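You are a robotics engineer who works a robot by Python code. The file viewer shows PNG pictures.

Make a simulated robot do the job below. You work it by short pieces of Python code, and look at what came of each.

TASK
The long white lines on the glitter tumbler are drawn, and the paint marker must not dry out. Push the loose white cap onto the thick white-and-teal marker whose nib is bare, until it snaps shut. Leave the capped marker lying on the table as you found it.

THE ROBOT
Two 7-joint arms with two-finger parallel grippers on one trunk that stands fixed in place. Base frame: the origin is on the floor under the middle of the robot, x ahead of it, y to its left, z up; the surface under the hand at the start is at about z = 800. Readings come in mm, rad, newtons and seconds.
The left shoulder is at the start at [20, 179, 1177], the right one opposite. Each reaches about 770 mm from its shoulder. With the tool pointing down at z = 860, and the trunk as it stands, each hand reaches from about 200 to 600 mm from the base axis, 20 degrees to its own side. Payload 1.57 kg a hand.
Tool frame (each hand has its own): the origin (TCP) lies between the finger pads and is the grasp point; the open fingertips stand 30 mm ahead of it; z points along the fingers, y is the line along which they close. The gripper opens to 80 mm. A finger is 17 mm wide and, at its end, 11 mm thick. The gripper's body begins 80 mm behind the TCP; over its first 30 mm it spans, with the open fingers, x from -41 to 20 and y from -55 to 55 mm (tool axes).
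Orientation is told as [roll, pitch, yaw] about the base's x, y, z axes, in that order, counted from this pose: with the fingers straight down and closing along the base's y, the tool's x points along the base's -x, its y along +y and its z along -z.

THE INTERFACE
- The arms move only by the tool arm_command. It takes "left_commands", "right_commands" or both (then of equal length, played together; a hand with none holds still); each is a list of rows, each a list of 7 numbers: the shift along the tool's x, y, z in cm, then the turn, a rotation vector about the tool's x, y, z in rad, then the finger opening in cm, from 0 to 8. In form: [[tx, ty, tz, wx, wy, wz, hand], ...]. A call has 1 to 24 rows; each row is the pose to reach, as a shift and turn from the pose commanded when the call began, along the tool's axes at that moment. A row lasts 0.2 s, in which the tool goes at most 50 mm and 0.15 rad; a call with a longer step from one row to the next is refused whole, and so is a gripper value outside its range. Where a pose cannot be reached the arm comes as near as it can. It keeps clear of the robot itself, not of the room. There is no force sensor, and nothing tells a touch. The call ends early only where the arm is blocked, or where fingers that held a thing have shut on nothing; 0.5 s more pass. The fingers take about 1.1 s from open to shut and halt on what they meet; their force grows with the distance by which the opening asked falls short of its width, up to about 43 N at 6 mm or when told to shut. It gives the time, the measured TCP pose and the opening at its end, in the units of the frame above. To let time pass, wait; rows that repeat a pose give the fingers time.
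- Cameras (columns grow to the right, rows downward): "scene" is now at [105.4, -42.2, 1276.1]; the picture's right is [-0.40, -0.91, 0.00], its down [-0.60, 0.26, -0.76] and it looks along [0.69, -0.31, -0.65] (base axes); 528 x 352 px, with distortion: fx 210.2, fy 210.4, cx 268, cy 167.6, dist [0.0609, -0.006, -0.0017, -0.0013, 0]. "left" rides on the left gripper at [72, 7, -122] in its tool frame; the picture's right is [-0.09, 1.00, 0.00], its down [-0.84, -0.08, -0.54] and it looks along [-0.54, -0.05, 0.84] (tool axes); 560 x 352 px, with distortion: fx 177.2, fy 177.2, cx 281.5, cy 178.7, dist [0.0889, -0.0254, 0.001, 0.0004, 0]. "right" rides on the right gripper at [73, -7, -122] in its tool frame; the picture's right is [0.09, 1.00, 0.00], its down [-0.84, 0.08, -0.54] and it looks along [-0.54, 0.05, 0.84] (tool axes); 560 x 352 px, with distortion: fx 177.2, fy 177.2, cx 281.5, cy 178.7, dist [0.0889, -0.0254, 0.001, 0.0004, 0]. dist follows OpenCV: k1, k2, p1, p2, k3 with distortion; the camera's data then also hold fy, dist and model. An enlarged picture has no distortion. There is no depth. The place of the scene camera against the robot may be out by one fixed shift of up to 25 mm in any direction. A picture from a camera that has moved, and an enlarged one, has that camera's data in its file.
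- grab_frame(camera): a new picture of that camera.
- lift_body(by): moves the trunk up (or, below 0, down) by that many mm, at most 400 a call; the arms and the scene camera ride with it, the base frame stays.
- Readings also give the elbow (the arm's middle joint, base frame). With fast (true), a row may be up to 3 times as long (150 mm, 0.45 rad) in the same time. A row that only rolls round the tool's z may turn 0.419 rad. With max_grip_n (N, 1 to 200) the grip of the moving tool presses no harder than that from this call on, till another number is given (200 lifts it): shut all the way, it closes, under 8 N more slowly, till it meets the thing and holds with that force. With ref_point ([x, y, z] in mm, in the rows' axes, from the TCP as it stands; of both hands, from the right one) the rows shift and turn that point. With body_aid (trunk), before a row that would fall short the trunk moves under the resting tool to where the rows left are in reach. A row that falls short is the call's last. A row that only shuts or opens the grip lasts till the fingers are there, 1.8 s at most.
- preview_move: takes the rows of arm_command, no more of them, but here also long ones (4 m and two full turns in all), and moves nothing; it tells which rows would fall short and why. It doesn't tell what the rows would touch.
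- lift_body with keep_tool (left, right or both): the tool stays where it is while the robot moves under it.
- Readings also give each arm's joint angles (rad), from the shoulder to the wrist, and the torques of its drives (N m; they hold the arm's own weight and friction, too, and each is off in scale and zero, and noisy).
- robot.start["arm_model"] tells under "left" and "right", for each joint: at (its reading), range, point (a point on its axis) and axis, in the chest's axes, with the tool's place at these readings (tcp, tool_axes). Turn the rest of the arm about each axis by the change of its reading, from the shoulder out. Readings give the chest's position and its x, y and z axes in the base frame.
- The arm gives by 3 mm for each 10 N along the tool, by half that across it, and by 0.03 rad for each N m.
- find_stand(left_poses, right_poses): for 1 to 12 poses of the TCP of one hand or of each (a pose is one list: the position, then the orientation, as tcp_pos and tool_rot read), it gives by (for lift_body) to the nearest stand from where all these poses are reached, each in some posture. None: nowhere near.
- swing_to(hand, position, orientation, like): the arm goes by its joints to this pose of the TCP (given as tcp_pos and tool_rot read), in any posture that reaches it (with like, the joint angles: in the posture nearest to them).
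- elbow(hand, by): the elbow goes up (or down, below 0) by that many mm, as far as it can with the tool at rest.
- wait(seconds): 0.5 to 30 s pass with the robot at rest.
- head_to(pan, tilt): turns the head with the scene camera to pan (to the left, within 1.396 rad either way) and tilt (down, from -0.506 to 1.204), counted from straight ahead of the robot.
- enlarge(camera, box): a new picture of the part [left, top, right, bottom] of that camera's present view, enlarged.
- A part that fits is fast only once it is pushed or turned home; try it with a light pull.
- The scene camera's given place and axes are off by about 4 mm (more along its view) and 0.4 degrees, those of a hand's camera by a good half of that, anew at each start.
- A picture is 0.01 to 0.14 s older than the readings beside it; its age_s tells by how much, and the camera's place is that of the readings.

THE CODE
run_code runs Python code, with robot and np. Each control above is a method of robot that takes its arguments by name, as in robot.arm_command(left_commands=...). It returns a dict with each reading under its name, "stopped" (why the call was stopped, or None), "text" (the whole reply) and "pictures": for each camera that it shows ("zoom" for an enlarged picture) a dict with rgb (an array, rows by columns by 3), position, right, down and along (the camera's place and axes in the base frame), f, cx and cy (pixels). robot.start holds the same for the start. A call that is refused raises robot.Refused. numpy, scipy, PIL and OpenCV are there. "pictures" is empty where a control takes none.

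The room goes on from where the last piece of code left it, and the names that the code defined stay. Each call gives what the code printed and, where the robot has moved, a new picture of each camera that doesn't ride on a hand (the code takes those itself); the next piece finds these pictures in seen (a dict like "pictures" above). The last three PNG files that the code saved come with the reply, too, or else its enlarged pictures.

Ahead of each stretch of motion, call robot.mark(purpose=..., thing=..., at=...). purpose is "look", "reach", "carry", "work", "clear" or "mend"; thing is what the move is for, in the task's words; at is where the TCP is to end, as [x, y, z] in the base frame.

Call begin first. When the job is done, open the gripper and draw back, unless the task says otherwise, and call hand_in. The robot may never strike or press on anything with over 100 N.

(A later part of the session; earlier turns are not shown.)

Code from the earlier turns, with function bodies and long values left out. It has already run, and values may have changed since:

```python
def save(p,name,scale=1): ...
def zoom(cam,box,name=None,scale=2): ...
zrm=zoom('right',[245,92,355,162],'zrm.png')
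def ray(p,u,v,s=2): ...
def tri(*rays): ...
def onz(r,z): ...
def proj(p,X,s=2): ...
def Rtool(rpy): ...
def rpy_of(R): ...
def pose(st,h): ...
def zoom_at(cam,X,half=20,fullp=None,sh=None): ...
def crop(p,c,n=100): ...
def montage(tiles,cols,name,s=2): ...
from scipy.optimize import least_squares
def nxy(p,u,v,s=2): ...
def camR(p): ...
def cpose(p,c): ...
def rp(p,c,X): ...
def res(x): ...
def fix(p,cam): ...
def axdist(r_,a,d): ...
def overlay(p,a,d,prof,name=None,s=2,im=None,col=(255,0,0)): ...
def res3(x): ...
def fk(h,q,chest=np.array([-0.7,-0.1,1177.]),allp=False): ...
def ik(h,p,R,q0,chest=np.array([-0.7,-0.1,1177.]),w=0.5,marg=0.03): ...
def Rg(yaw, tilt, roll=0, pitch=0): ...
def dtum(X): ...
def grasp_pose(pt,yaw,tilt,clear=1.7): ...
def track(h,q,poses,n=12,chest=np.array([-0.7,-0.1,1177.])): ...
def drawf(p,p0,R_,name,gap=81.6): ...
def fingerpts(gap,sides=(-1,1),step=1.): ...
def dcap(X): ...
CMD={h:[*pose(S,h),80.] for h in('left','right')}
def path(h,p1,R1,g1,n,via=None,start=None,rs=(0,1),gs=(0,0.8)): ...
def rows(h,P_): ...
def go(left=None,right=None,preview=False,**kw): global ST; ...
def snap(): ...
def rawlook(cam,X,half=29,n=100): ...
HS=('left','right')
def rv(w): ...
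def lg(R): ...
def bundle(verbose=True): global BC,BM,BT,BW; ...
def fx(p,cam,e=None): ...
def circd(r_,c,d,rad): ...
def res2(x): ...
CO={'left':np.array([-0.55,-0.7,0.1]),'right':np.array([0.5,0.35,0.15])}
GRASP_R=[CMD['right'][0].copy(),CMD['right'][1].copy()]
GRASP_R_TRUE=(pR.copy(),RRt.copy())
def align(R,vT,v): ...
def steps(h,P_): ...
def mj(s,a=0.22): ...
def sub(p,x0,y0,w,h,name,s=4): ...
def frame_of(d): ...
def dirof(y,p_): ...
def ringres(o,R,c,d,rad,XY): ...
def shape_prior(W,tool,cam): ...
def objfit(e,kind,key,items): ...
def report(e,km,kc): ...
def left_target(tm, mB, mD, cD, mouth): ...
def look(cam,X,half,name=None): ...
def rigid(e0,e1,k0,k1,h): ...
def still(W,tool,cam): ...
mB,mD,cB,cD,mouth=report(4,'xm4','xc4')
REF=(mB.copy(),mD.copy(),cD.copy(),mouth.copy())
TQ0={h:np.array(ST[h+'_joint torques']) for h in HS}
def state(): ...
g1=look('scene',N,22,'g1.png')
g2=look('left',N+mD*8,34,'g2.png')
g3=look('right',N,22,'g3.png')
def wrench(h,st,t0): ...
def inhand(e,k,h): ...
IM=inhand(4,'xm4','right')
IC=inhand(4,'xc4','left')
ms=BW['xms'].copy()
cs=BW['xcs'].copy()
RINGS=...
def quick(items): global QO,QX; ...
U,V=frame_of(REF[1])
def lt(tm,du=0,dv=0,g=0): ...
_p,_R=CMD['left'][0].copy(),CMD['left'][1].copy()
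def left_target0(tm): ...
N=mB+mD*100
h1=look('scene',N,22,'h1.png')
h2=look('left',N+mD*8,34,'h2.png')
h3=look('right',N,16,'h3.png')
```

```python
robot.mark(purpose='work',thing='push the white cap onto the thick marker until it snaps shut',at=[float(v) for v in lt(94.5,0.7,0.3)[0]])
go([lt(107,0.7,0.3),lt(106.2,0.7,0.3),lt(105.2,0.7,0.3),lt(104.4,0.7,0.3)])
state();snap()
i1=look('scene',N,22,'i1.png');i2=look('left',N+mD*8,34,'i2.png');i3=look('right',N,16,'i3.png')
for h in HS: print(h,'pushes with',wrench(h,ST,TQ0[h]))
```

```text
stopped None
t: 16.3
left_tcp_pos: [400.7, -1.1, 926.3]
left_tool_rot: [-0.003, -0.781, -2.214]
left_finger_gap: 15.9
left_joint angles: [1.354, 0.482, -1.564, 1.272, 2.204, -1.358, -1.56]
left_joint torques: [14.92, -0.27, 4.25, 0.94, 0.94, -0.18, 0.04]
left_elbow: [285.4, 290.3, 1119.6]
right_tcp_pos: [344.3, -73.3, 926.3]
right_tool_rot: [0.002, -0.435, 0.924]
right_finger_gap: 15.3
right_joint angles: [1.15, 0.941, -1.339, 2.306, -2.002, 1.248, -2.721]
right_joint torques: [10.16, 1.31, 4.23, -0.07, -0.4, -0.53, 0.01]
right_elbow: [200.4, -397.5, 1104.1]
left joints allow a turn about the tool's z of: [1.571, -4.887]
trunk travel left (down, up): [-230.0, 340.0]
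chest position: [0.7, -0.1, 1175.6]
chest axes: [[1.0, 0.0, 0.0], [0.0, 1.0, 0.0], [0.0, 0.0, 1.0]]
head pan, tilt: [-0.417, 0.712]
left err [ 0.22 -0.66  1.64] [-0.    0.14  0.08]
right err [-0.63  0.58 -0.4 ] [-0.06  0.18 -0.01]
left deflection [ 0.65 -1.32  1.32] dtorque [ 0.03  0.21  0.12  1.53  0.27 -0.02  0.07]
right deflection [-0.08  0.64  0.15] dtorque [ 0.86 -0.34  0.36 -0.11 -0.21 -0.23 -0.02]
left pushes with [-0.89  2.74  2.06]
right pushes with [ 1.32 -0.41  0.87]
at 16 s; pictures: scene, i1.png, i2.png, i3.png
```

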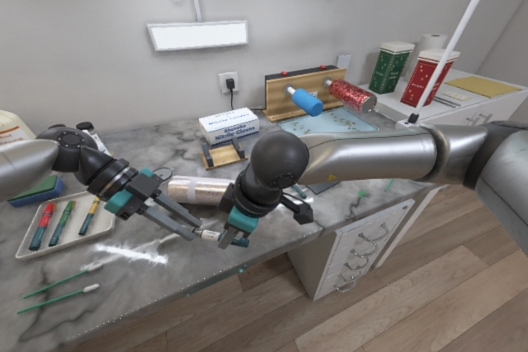

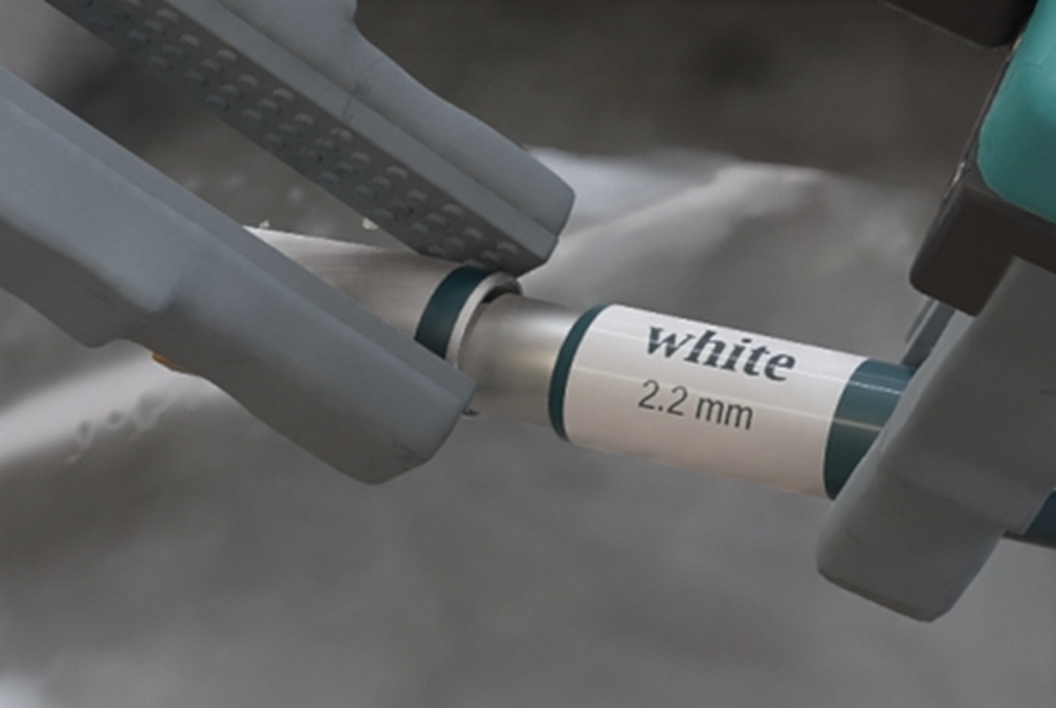

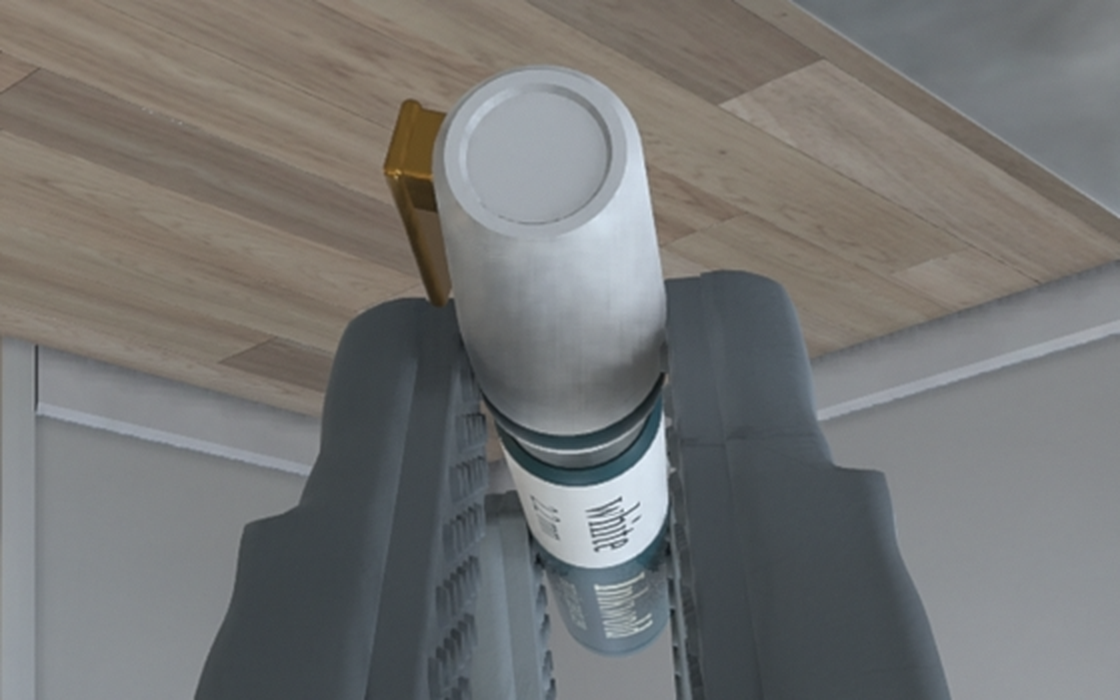

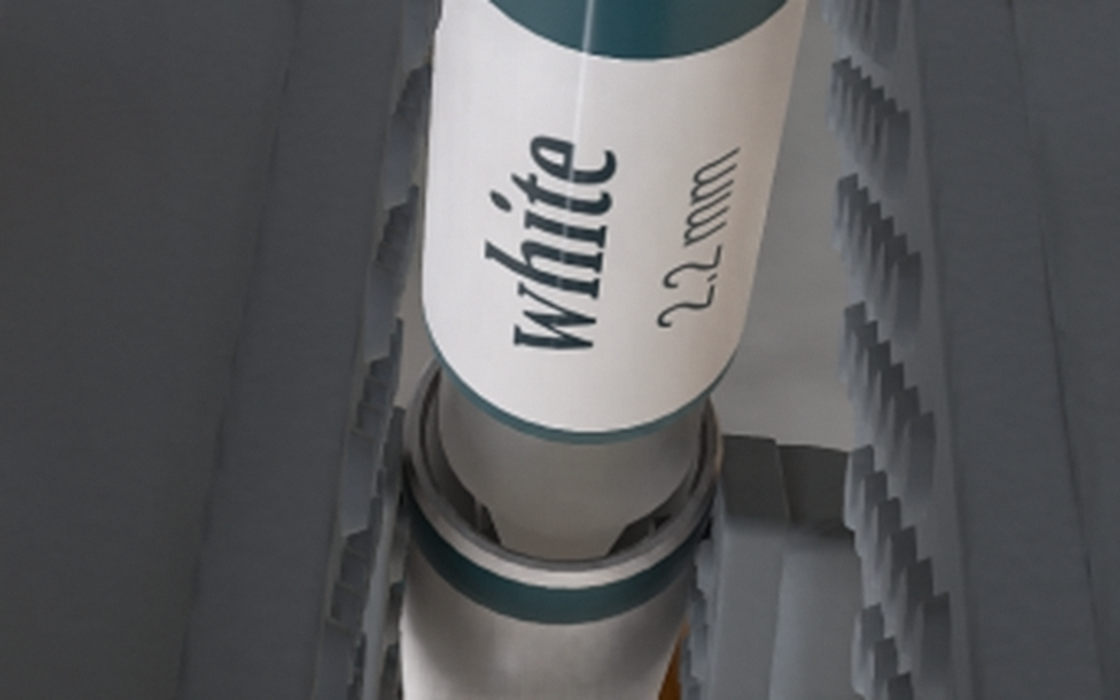

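```python
go([lt(104.4,0.85,-0.1),lt(104.2,1.0,-0.45),lt(103.9,1.1,-0.75),lt(103.4,1.2,-1.0)])
state();snap()
i1=look('scene',N,22,'i1.png');i2=look('left',N+mD*8,34,'i2.png');i3=look('right',N,16,'i3.png')
for h in HS: print(h,'pushes with',wrench(h,ST,TQ0[h]))
```

```text
stopped None
t: 17.2
left_tcp_pos: [400.7, -1.0, 924.8]
left_tool_rot: [0.001, -0.779, -2.214]
left_finger_gap: 15.9
left_joint angles: [1.354, 0.482, -1.566, 1.279, 2.203, -1.354, -1.557]
left_joint torques: [14.05, -0.95, 4.15, 1.05, 1.21, -0.4, -0.01]
left_elbow: [285.4, 290.3, 1119.6]
right_tcp_pos: [344.0, -73.8, 926.1]
right_tool_rot: [0.001, -0.433, 0.927]
right_finger_gap: 15.3
right_joint angles: [1.152, 0.941, -1.34, 2.304, -1.998, 1.251, -2.723]
right_joint torques: [10.16, 0.34, 4.32, -0.14, -0.76, -1.05, 0.05]
right_elbow: [200.4, -397.5, 1104.1]
left joints allow a turn about the tool's z of: [1.571, -4.887]
trunk travel left (down, up): [-230.0, 340.0]
chest position: [0.7, -0.1, 1175.6]
chest axes: [[1.0, 0.0, 0.0], [0.0, 1.0, 0.0], [0.0, 0.0, 1.0]]
head pan, tilt: [-0.417, 0.712]
left err [ 1.23 -0.06  1.44] [-0.01 -0.06  0.24]
right err [-0.93  0.08 -0.6 ] [-0.18  0.2   0.14]
left deflection [ 1.73 -1.76  1.12] dtorque [-0.84 -0.47  0.02  1.64  0.54 -0.24  0.02]
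right deflection [-0.66  0.58 -0.05] dtorque [ 0.86 -1.31  0.45 -0.18 -0.57 -0.75  0.02]
left pushes with [-2.43  2.83  1.05]
right pushes with [ 4.87 -0.15 -0.76]
at 17 s; pictures: scene, i1.png, i2.png, i3.png
```

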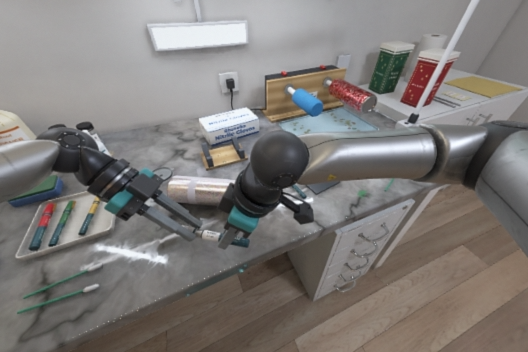

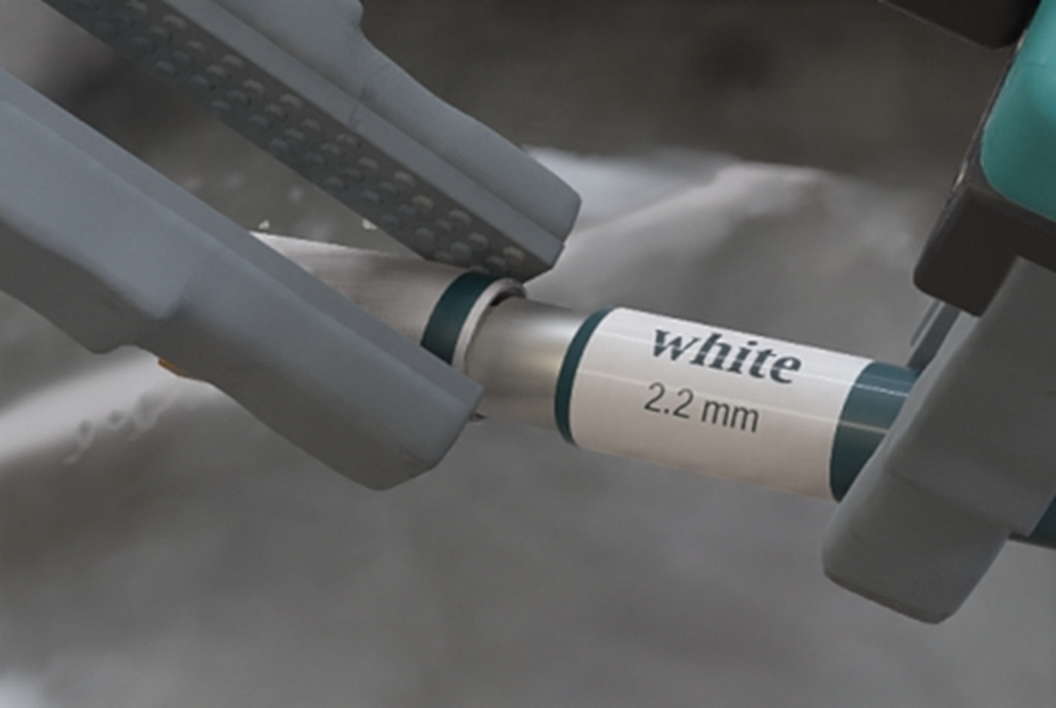

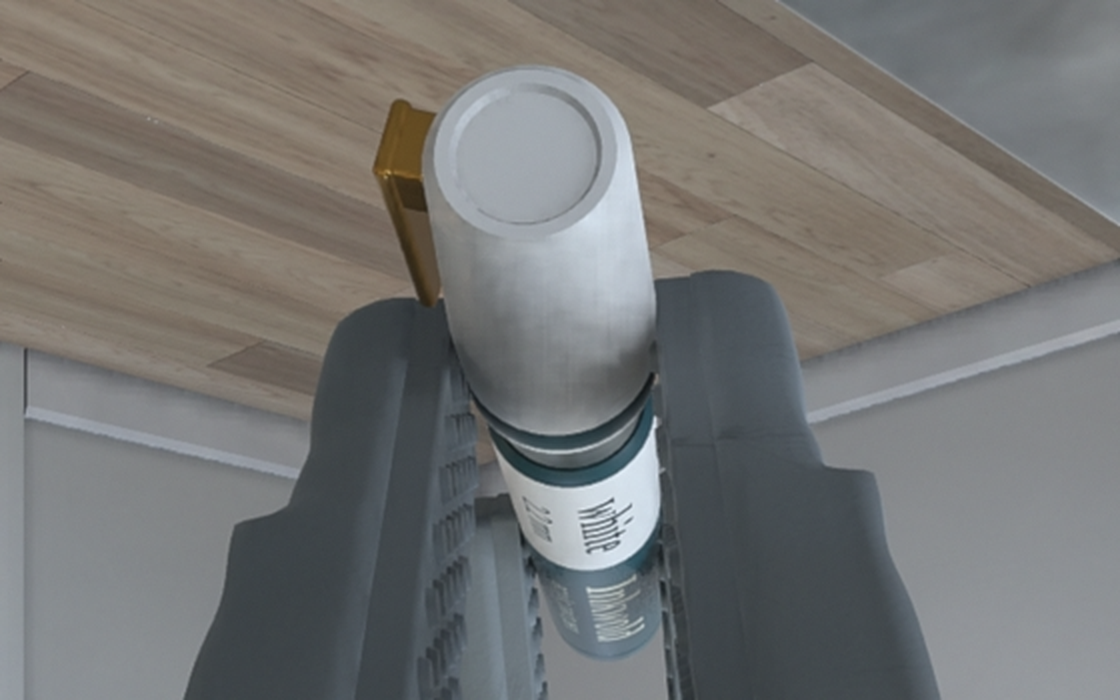

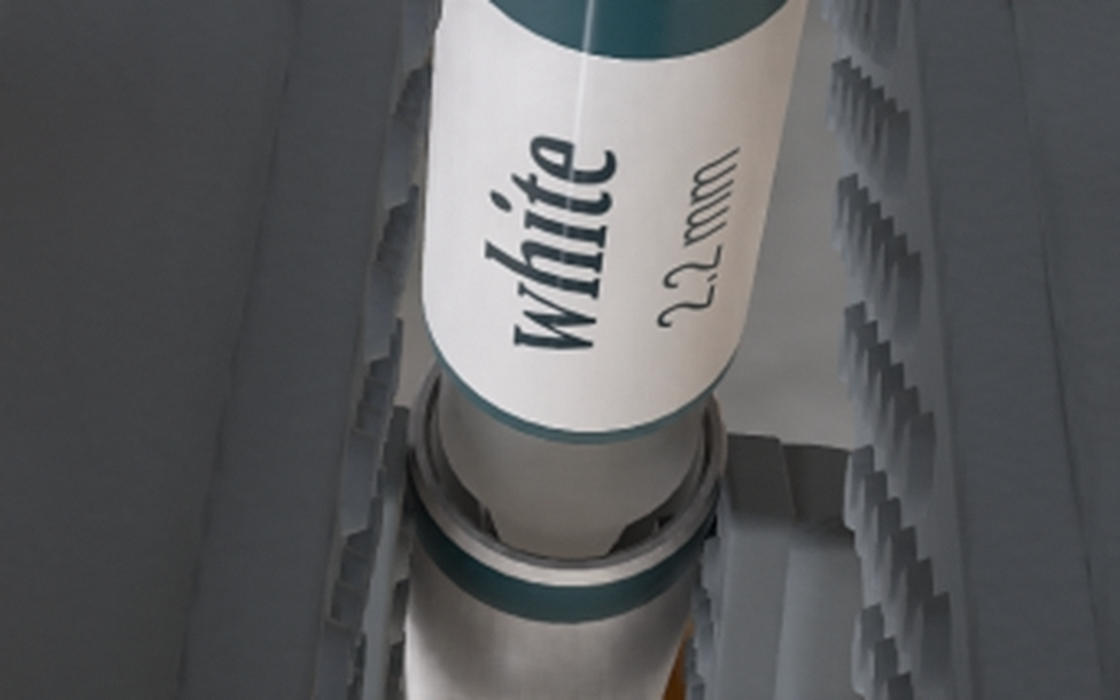

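```python
go([lt(103.8,1.25,-1.5),lt(104.1,1.25,-2.0),lt(104.2,1.25,-2.5)])
state();snap()
i1=look('scene',N,22,'i1.png');i2=look('left',N+mD*8,34,'i2.png');i3=look('right',N,16,'i3.png')
for h in HS: print(h,'pushes with',wrench(h,ST,TQ0[h]))
```

```text
stopped None
t: 17.9
left_tcp_pos: [399.5, -2.0, 924.0]
left_tool_rot: [-0.005, -0.785, -2.214]
left_finger_gap: 15.9
left_joint angles: [1.349, 0.478, -1.564, 1.271, 2.204, -1.356, -1.564]
left_joint torques: [14.15, -0.19, 3.51, -0.13, 0.49, -0.3, -0.07]
left_elbow: [281.9, 287.7, 1114.3]
right_tcp_pos: [346.1, -74.7, 925.7]
right_tool_rot: [-0.001, -0.433, 0.924]
right_finger_gap: 15.3
right_joint angles: [1.152, 0.937, -1.34, 2.3, -2.002, 1.251, -2.721]
right_joint torques: [9.55, 1.08, 4.19, 0.28, -0.53, -0.64, 0.06]
right_elbow: [200.4, -397.5, 1104.1]
left joints allow a turn about the tool's z of: [1.571, -4.887]
trunk travel left (down, up): [-230.0, 340.0]
chest position: [0.8, -0.2, 1175.6]
chest axes: [[1.0, 0.0, -0.0001], [0.0, 1.0, 0.0001], [0.0001, -0.0001, 1.0]]
head pan, tilt: [-0.417, 0.712]
left err [-0.41 -1.72  2.14] [-0.14  0.34  0.  ]
right err [ 1.17 -0.82 -1.  ] [-0.25  0.12 -0.08]
left deflection [-0.58 -1.45  1.81] dtorque [-0.74  0.29 -0.62  0.46 -0.18 -0.14 -0.04]
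right deflection [-0.11 -1.64 -0.45] dtorque [ 0.25 -0.57  0.32  0.24 -0.34 -0.34  0.03]
left pushes with [-0.15  1.54 -0.93]
right pushes with [1.65 0.35 0.24]
at 18 s; pictures: scene, i1.png, i2.png, i3.png
```

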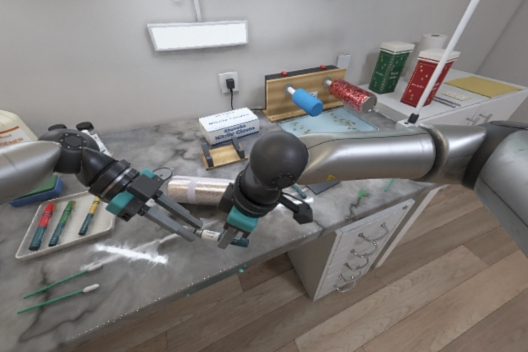

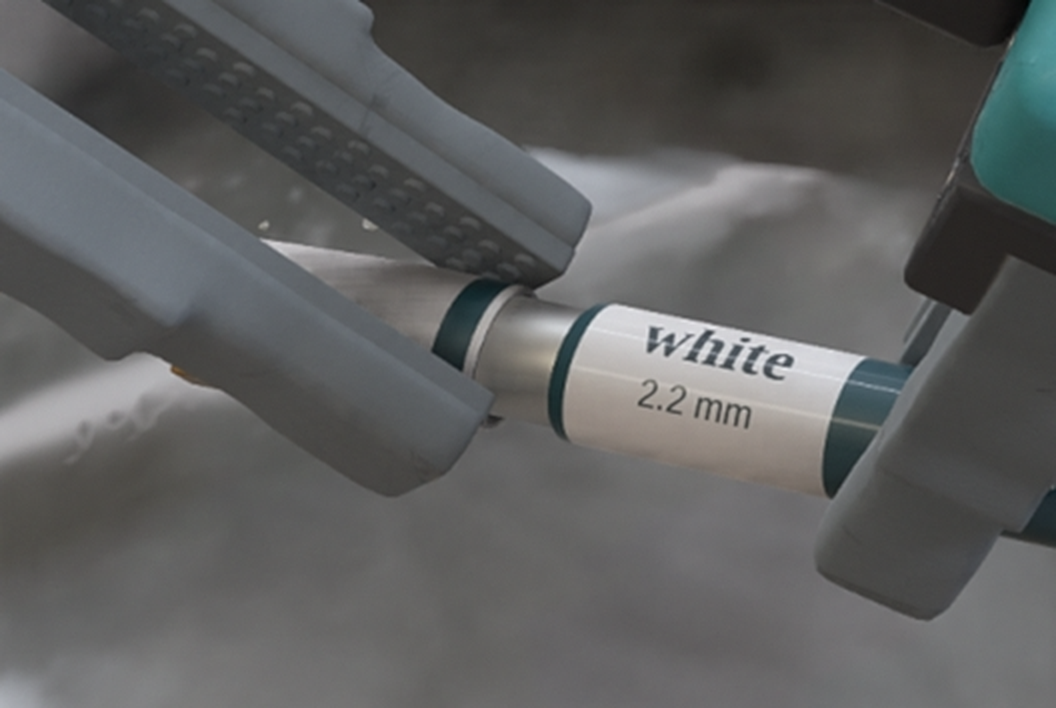

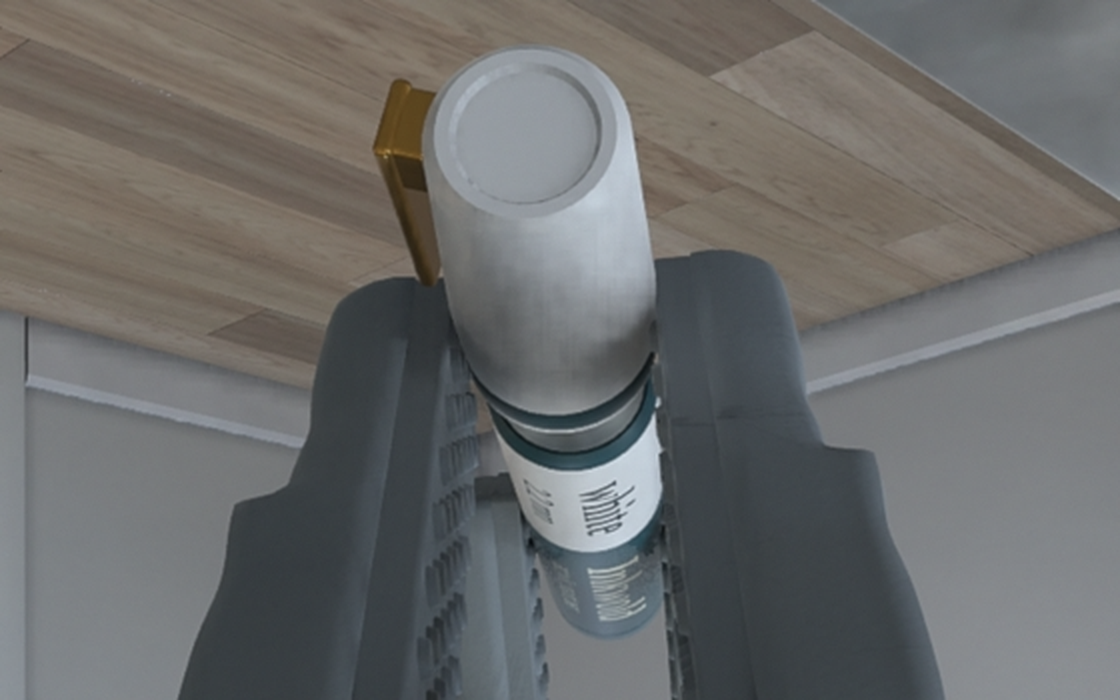

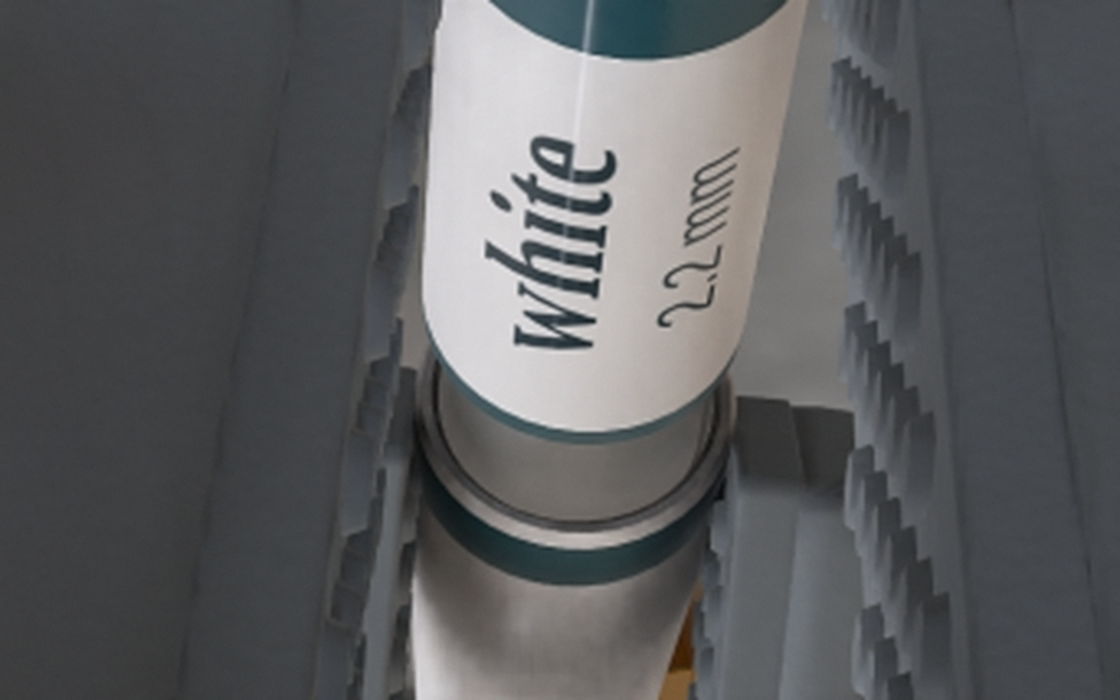

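```python
moT=IC[0]+IC[1]*cs[3]
def press(tm,g=0):
    Fz=max(0,95.5-tm)
    p,R,_=lt(tm,1.1,-1.2-0.13*Fz);m=p+R@moT
    Rn=rv(U*np.radians(0.15*Fz))   # lowers the cap's top about its mouth
    return [m+Rn@(p-m),Rn@R,g]
print((press(75)[1]@-IC[1]),(press(100)[1]@-IC[1]))
robot.mark(purpose='work',thing='press the white cap home on the thick marker',at=[float(v) for v in press(75)[0]])
go([press(t) for t in (102.5,99.5,96,92,88,84,80,77,75)])
state();snap()
N=mB+mD*92
j1=look('scene',N,22,'j1.png');j2=look('left',N+mD*8,34,'j2.png');j3=look('right',mB+mD*100,16,'j3.png')
for h in HS: print(h,'pushes with',wrench(h,ST,TQ0[h]))
```

```text
[ 0.6   0.8  -0.06] [ 0.6  0.8 -0. ]
stopped None
t: 20.0
left_tcp_pos: [389.7, -15.9, 919.5]
left_tool_rot: [-0.006, -0.811, -2.205]
left_finger_gap: 15.9
left_joint angles: [1.321, 0.473, -1.55, 1.307, 2.199, -1.323, -1.531]
left_joint torques: [11.83, -8.31, 4.27, 5.82, 3.58, 0.06, 0.05]
left_elbow: [284.5, 285.9, 1108.1]
right_tcp_pos: [340.8, -79.8, 923.7]
right_tool_rot: [0.001, -0.407, 0.922]
right_finger_gap: 15.3
right_joint angles: [1.155, 0.948, -1.342, 2.307, -1.986, 1.271, -2.723]
right_joint torques: [13.08, -3.53, 7.55, -0.28, -1.81, -4.49, 0.03]
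right_elbow: [197.8, -402.6, 1103.3]
left joints allow a turn about the tool's z of: [1.571, -4.887]
trunk travel left (down, up): [-230.0, 340.0]
chest position: [0.7, -0.2, 1175.6]
chest axes: [[1.0, 0.0, 0.0], [0.0, 1.0, 0.0001], [0.0, -0.0001, 1.0]]
head pan, tilt: [-0.417, 0.712]
left err [6.6  6.8  0.05] [ 1.15 -0.58  0.47]
right err [-4.13 -5.92 -3.  ] [-1.37  1.1  -0.15]
left deflection [10.45 -1.89 -0.22] dtorque [-3.06 -7.83  0.14  6.41  2.91  0.22  0.08]
right deflection [-7.36 -0.49 -2.49] dtorque [ 3.78 -5.18  3.68 -0.32 -1.62 -4.19  0.  ]
left pushes with [-18.31   1.9    0.75]
right pushes with [19.39  0.14  0.68]
at 20 s; pictures: scene, j1.png, j2.png, j3.png
```

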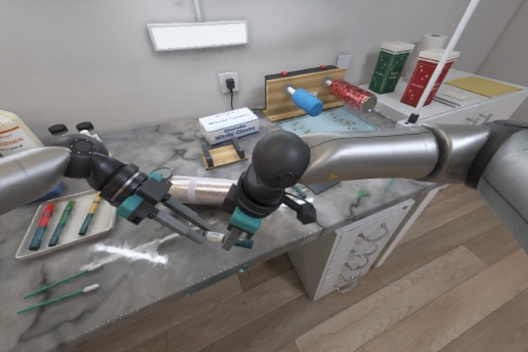

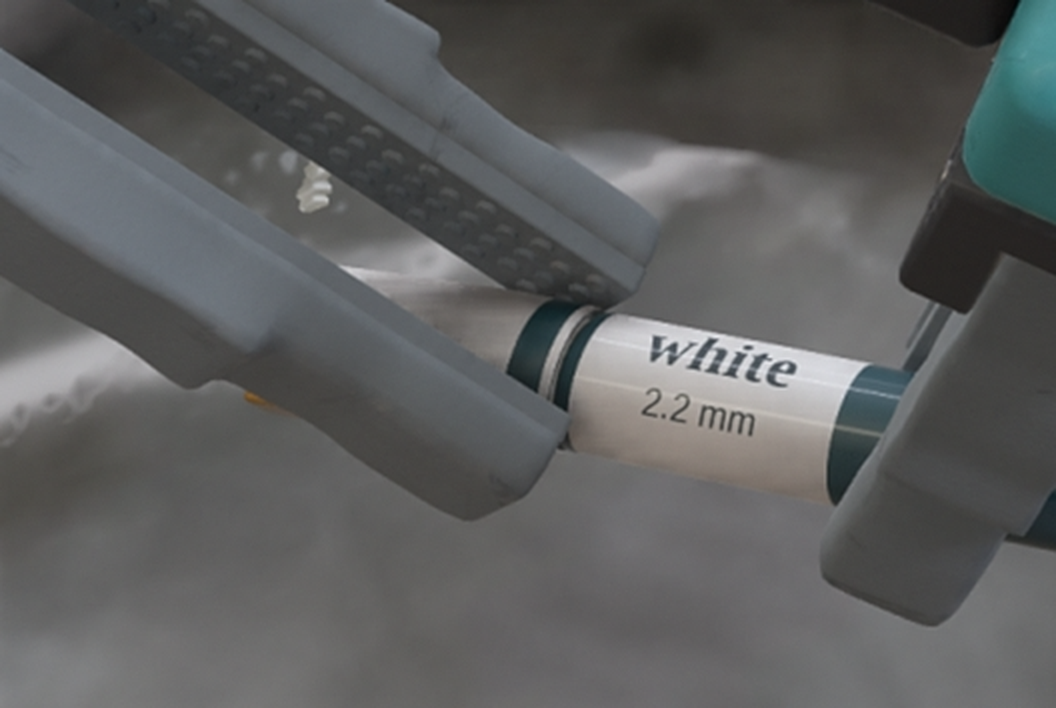

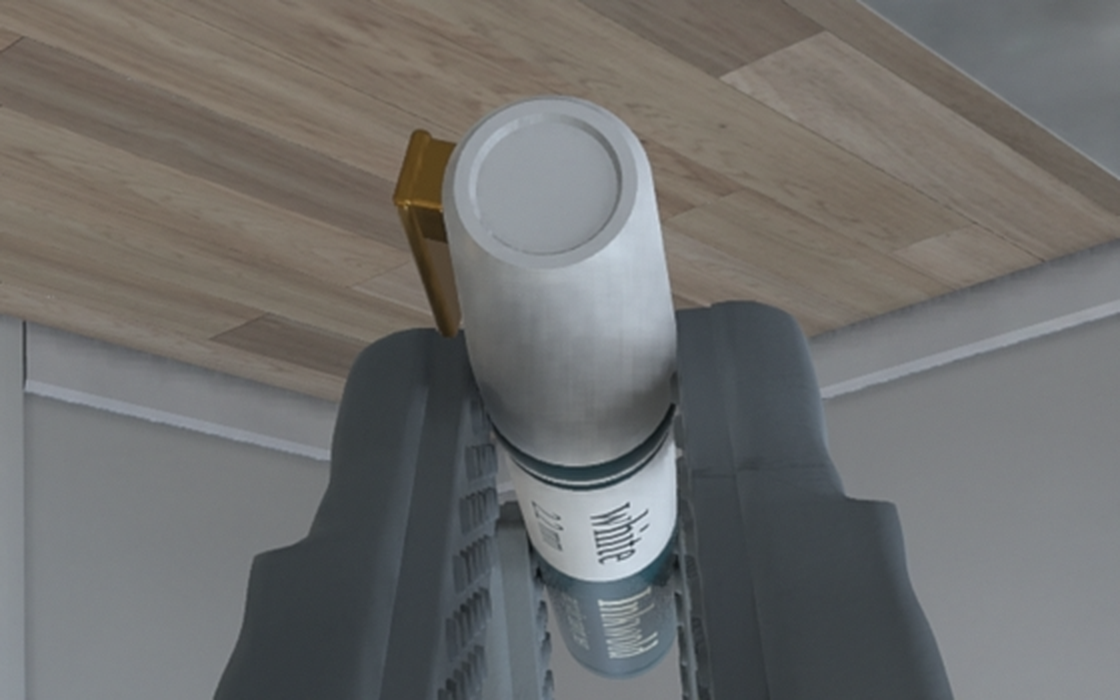

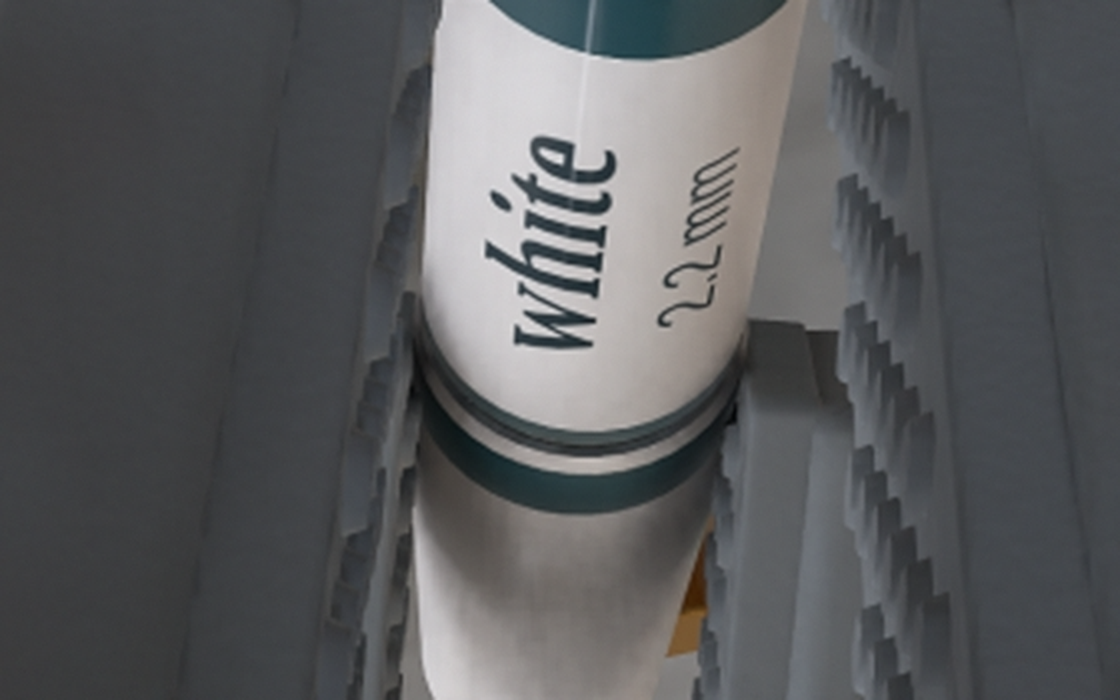

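```python
quick([('scene',j1,'msil',[(625,313),(860,362),(585,453),(820,502)]),('scene',j1,'w',[(864,368),(839,416),(826,470)]),('scene',j1,'r',[(609,316),(581,361),(569,403)]),
('scene',j1,'bb',[(552,301),(523,332),(505,372)]),('scene',j1,'bf',[(582,306),(555,337),(537,388)]),('scene',j1,'csil',[(345,265),(440,277),(510,290)]),
('left',j2,'top',[(545,184)]),('left',j2,'r',[(540,479),(580,490),(625,478),(655,452)]),('left',j2,'w',[(560,570),(598,581),(645,565)]),('left',j2,'bb',[(518,446),(553,463),(588,466),(628,454),(658,428)]),
('right',j3,'w',[(510,19),(570,49),(635,59),(710,50),(770,17)]),('right',j3,'r',[(450,368),(510,415),(585,432),(660,416),(715,375)]),('right',j3,'msil',[(432,100),(422,290),(785,100),(752,290)]),
('right',j3,'bf',[(455,418),(515,461),(582,475),(655,460),(712,418)]),('right',j3,'bb',[(450,455),(515,501),(580,514),(650,499),(705,458)]),('right',j3,'csil',[(415,550),(421,650),(700,530),(670,640)])]);
k1=look('scene',[528,-302,806],9,'k1.png')
k2=zoom('scene',[28,190,108,243],'k2.png')
k3=look('scene',QO['m'][0]+QO['m'][1]*95,11,'k3.png')
# the thin capped marker in the first right-hand picture
p_=fx(zrm,'right',0)
for nm,u,v in [('butt',107,58),('white/teal',143,393),('r',166,562),('ring end',166,570),('rim',167,578),('bf',167,583),('bb',168,601)]: print(nm,onz(ray(p_,u,v),813))
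```

```text
chi 11.7 61 mouth [94.75 -0.06  0.03] axis [0.32 0.32] slip m [-0.22 -0.07  0.11] [-0.03  0.21 -0.06] c [ 0.    0.27 -0.07] [0.24 0.16 0.24]
butt [ 444.34 -314.13  813.  ]
white/teal [ 501.98 -306.34  813.  ]
r [ 535.69 -300.81  813.  ]
ring end [ 537.4  -300.75  813.  ]
rim [ 539.1  -300.49  813.  ]
bf [ 540.18 -300.45  813.  ]
bb [ 544.07 -300.11  813.  ]
at 20 s; pictures: k1.png, k2.png, k3.png
```

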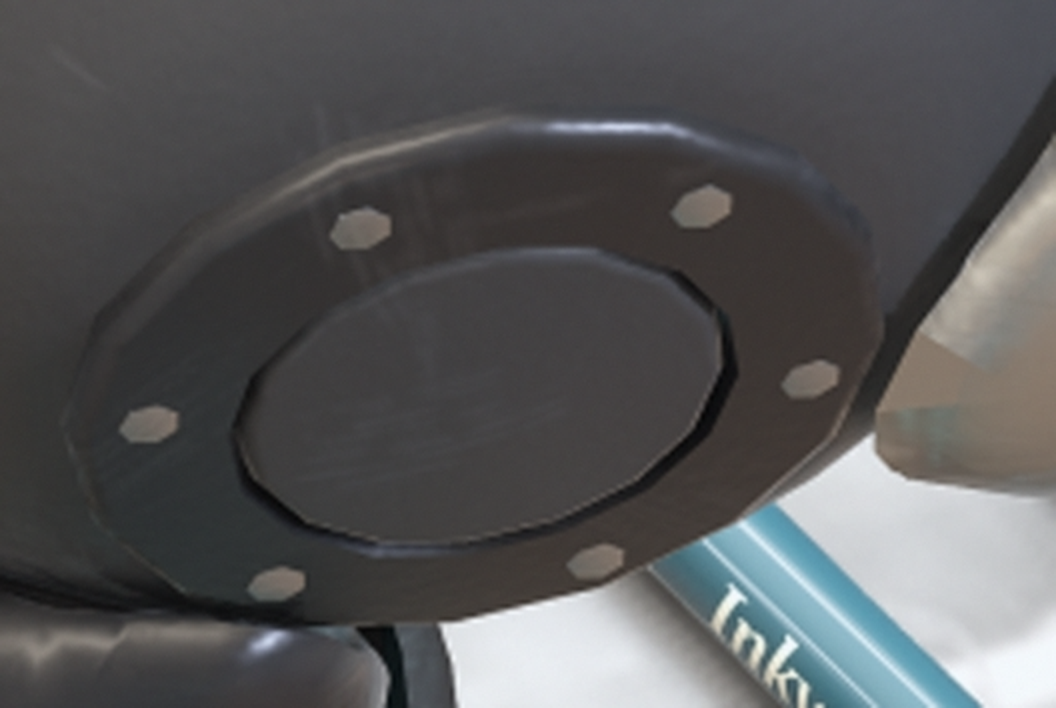

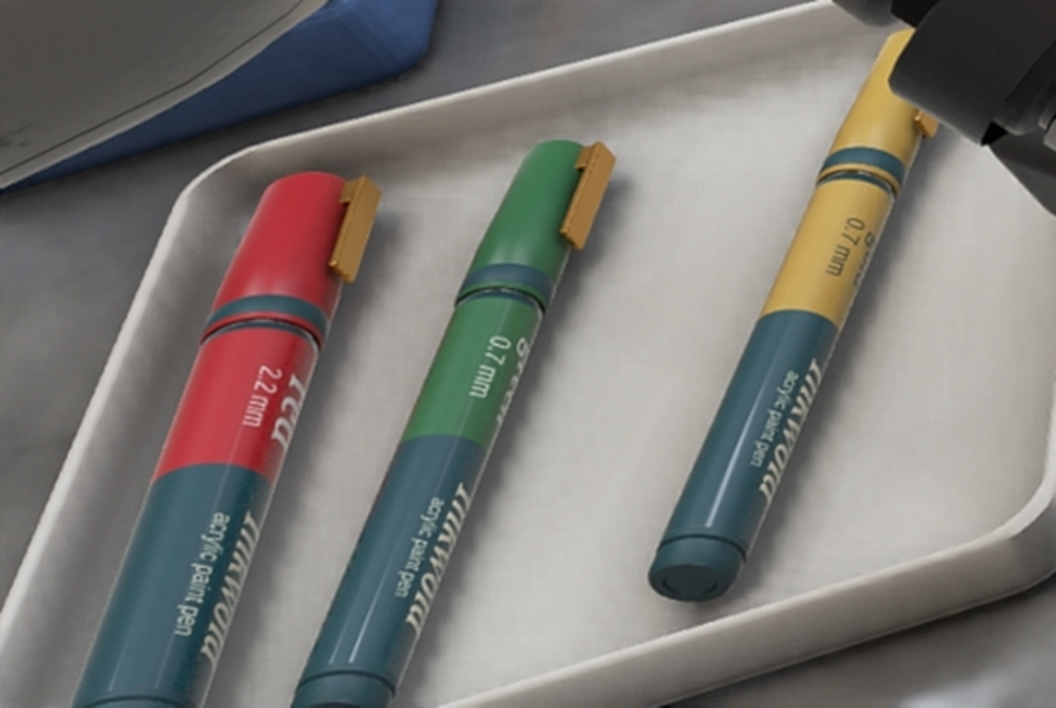

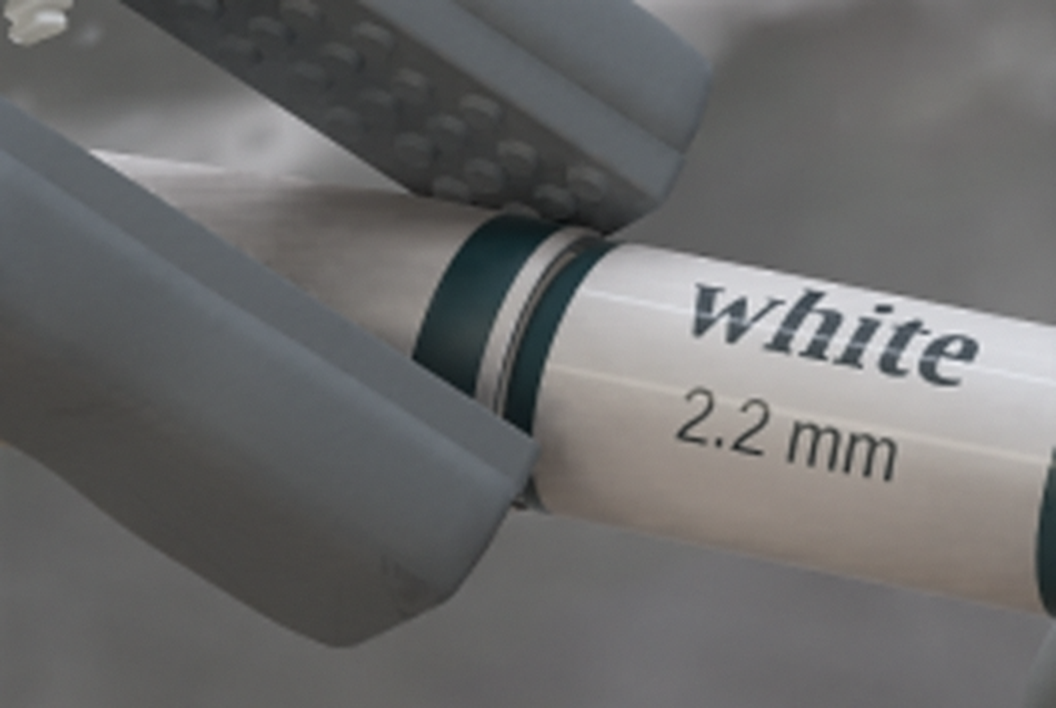

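```python
robot.mark(purpose='work',thing='check the white cap on the thick marker with a light pull',at=[float(v) for v in press(99.5)[0]])
go([press(t) for t in (78,84,90,95,98,99.7)])
state();snap()
N=mB+mD*95
j1=look('scene',N,22,'j1.png');j2=look('left',N+mD*8,34,'j2.png');j3=look('right',mB+mD*100,16,'j3.png')
for h in HS: print(h,'pushes with',wrench(h,ST,TQ0[h]))
```

```text
stopped None
t: 21.4
left_tcp_pos: [395.8, -7.4, 923.7]
left_tool_rot: [0.0, -0.788, -2.213]
left_finger_gap: 15.9
left_joint angles: [1.349, 0.476, -1.569, 1.293, 2.206, -1.335, -1.546]
left_joint torques: [14.65, 2.52, 3.22, -1.6, -0.32, -0.34, -0.04]
left_elbow: [287.8, 288.0, 1116.1]
right_tcp_pos: [347.8, -72.2, 926.1]
right_tool_rot: [-0.002, -0.436, 0.923]
right_finger_gap: 15.3
right_joint angles: [1.15, 0.932, -1.342, 2.297, -2.009, 1.248, -2.716]
right_joint torques: [9.67, 2.02, 3.59, 0.21, -0.13, 0.17, -0.06]
right_elbow: [201.3, -396.5, 1100.9]
left joints allow a turn about the tool's z of: [1.571, -4.887]
trunk travel left (down, up): [-230.0, 340.0]
chest position: [0.4, -0.1, 1176.9]
chest axes: [[1.0, 0.0, -0.0001], [0.0, 1.0, -0.0001], [0.0001, 0.0001, 1.0]]
head pan, tilt: [-0.417, 0.712]
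left err [-1.51 -3.45  0.52] [-0.4   0.29  0.26]
right err [ 2.87  1.68 -0.6 ] [-0.14 -0.02 -0.16]
left deflection [-2.62 -1.62  0.18] dtorque [-0.24  3.   -0.91 -1.01 -0.99 -0.18 -0.01]
right deflection [ 2.91 -1.48 -0.03] dtorque [ 0.37  0.37 -0.28  0.17  0.06  0.47 -0.09]
left pushes with [ 5.38  2.23 -1.14]
right pushes with [-2.09 -0.03  1.24]
at 21 s; pictures: scene, j1.png, j2.png, j3.png
```

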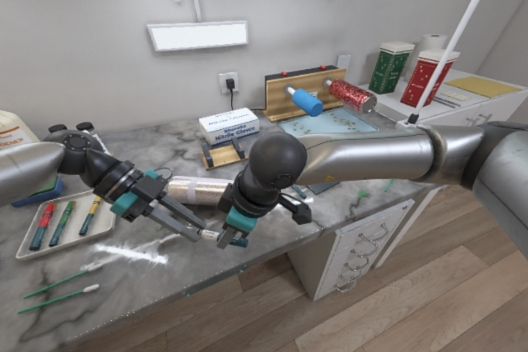

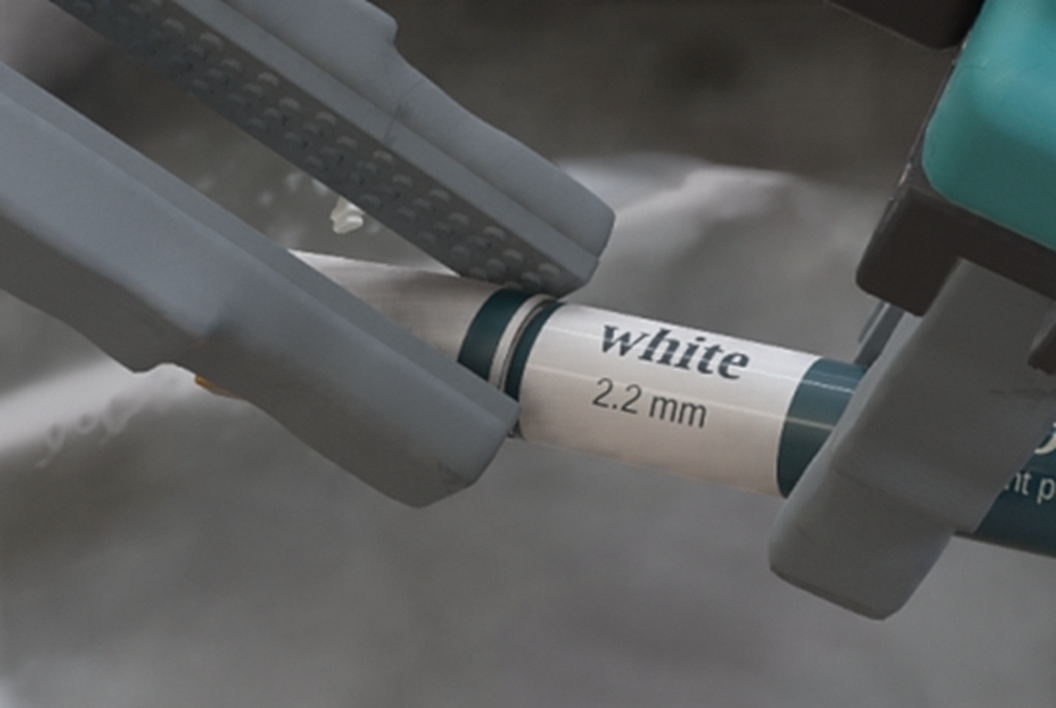

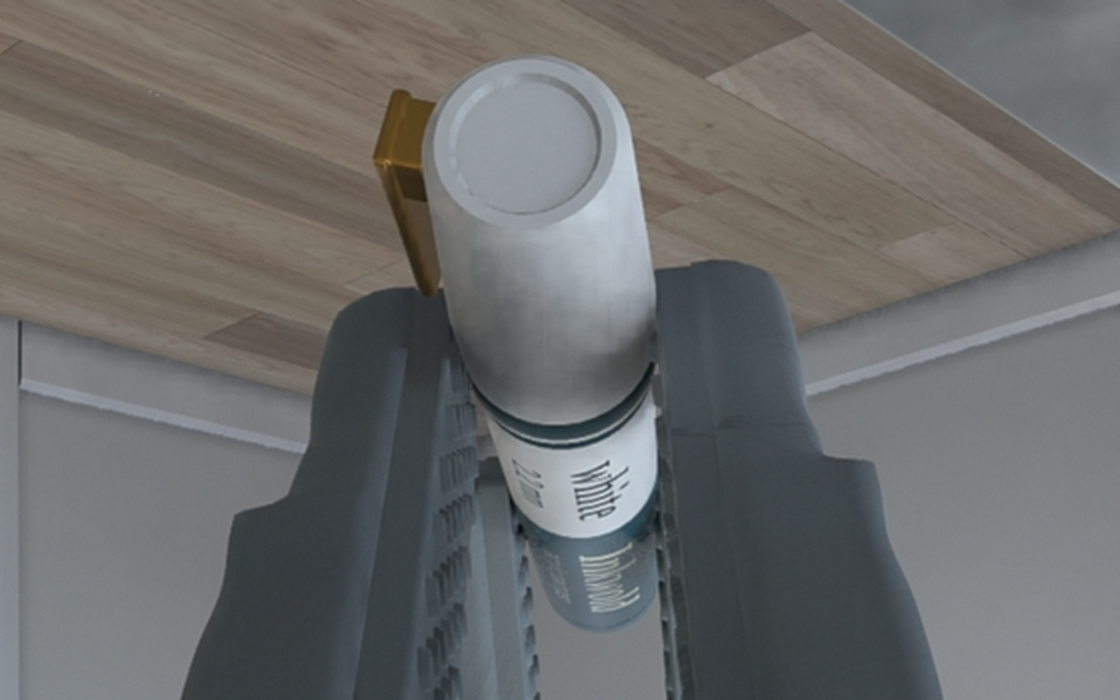

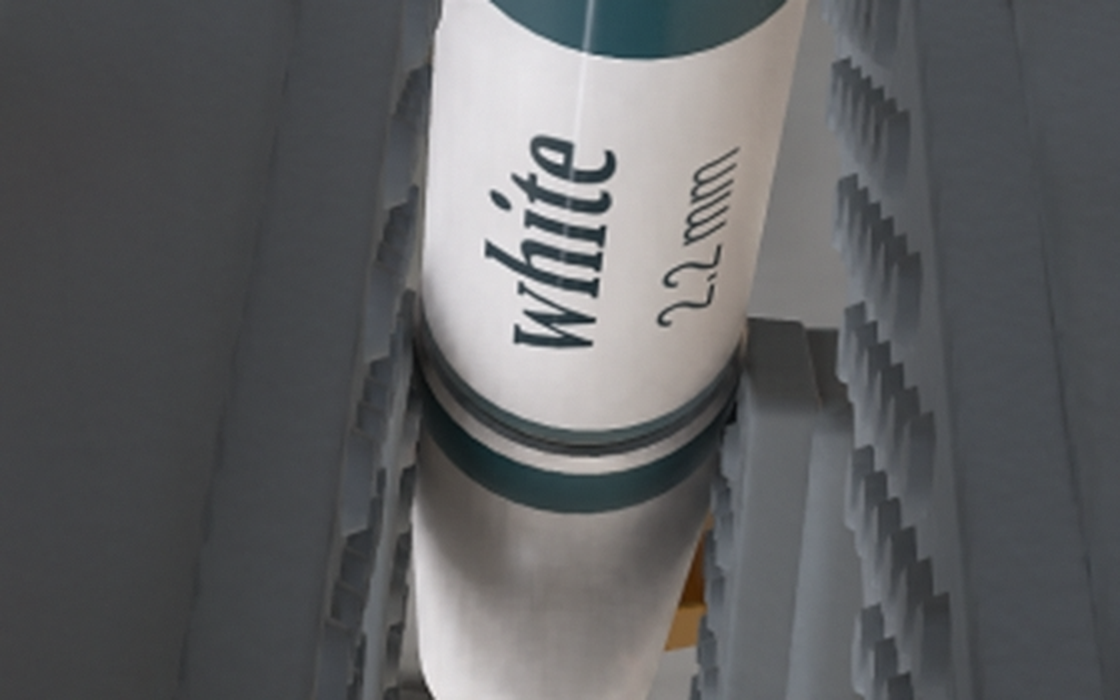

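```python
p0,Rr_,_=press(96)
pend=p0+mD*65+[-15,10,75]
robot.mark(purpose='clear',thing='white cap, now on the marker',at=[float(v) for v in pend])
PLc=[[press(97)[0],Rr_,20],[p0,Rr_,30],[p0,Rr_,40],[p0,Rr_,46]]+path('left',pend,Rr_,80,7,start=[p0,Rr_,46])
go(PLc)
# way back for the marker
dpl=dirof(np.radians(-33.0),np.radians(0.25));bpl=np.array([440.3,-210.0,808.3])-dpl*6+[0,4,0]
Rpl=align(GRASP_R[1],IM[1],dpl);ppl=bpl-Rpl@IM[0];print(ppl,GRASP_R_TRUE[0])
CO['right']=np.array([0,0.5,0])
PRb=path('right',ppl-CO['right']+[0,0,7],Rpl,0,18,via=[CMD['right'][0]+[10,-70,5],ppl+[-10,0,100]],rs=(0,0.88))
print(steps('right',PRb))
for p2,R2,_ in PRb:
    mP=p2+np.array([IM[0]+IM[1]*t for t in np.linspace(0,137,20)])@R2.T
    print(p2,round(dtum(mP).min()-10.5,1),round(dtum(p2+fingerpts(15)@R2.T).min(),1))
snap();j1=look('scene',mB+mD*100,30,'j1.png');j3=look('right',mB+mD*100,16,'j3.png')
go(right=PRb,preview=True);
```

```text
stopped None
t: 24.4
left_tcp_pos: [419.2, 54.1, 999.0]
left_tool_rot: [-0.001, -0.777, -2.217]
left_finger_gap: 79.7
left_joint angles: [1.48, 0.578, -1.513, 1.241, 2.274, -1.548, -1.571]
left_joint torques: [15.26, -0.17, 4.14, -0.89, 0.68, -0.19, -0.05]
left_elbow: [278.1, 315.6, 1154.4]
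right_tcp_pos: [345.3, -72.4, 925.6]
right_tool_rot: [-0.002, -0.438, 0.924]
right_finger_gap: 15.3
right_joint angles: [1.148, 0.941, -1.342, 2.304, -2.009, 1.244, -2.719]
right_joint torques: [9.23, 1.02, 3.93, 0.2, -0.23, -0.3, 0.04]
right_elbow: [198.7, -398.0, 1102.8]
left joints allow a turn about the tool's z of: [1.571, -4.887]
trunk travel left (down, up): [-230.0, 340.0]
chest position: [0.3, -0.1, 1177.1]
chest axes: [[1.0, 0.0, 0.0], [0.0, 1.0, -0.0001], [0.0, 0.0001, 1.0]]
head pan, tilt: [-0.417, 0.712]
left err [-0.14 -0.8   1.15] [ 0.13 -0.06 -0.01]
right err [ 0.37  1.48 -1.1 ] [-0.05 -0.09 -0.11]
[ 464.8  -221.89  832.23] [ 468.78 -228.52  832.14]
(np.float64(17.8), 0.121)
[345.22 -75.77 926.83] 125.1 127.9
[346.35 -81.46 927.22] 116.9 124.3
[349.03 -90.99 927.78] 102.9 117.2
[ 354.29 -104.34  928.32] 83.4 107.6
[ 362.07 -119.31  928.42] 62.6 97.8
[ 371.4  -133.97  927.8 ] 43.2 89.5
[ 381.91 -148.13  926.28] 27.0 83.5
[ 393.19 -161.6   923.64] 16.4 75.4
[ 404.86 -174.2   919.71] 15.2 64.1
[ 416.54 -185.74  914.29] 26.3 55.0
[ 427.82 -196.04  907.18] 40.2 50.7
[ 438.33 -204.9   898.2 ] 52.3 51.5
[ 447.66 -212.16  887.14] 61.0 53.6
[ 455.44 -217.61  873.83] 65.7 53.2
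[ 460.7  -220.79  860.02] 65.2 52.2
[ 463.38 -222.04  848.9 ] 64.5 51.4
[ 464.51 -222.36  841.71] 64.2 50.8
[ 464.8  -222.39  839.23] 64.0 50.6
every row is in reach
at 24 s; pictures: scene, j1.png, j3.png
```

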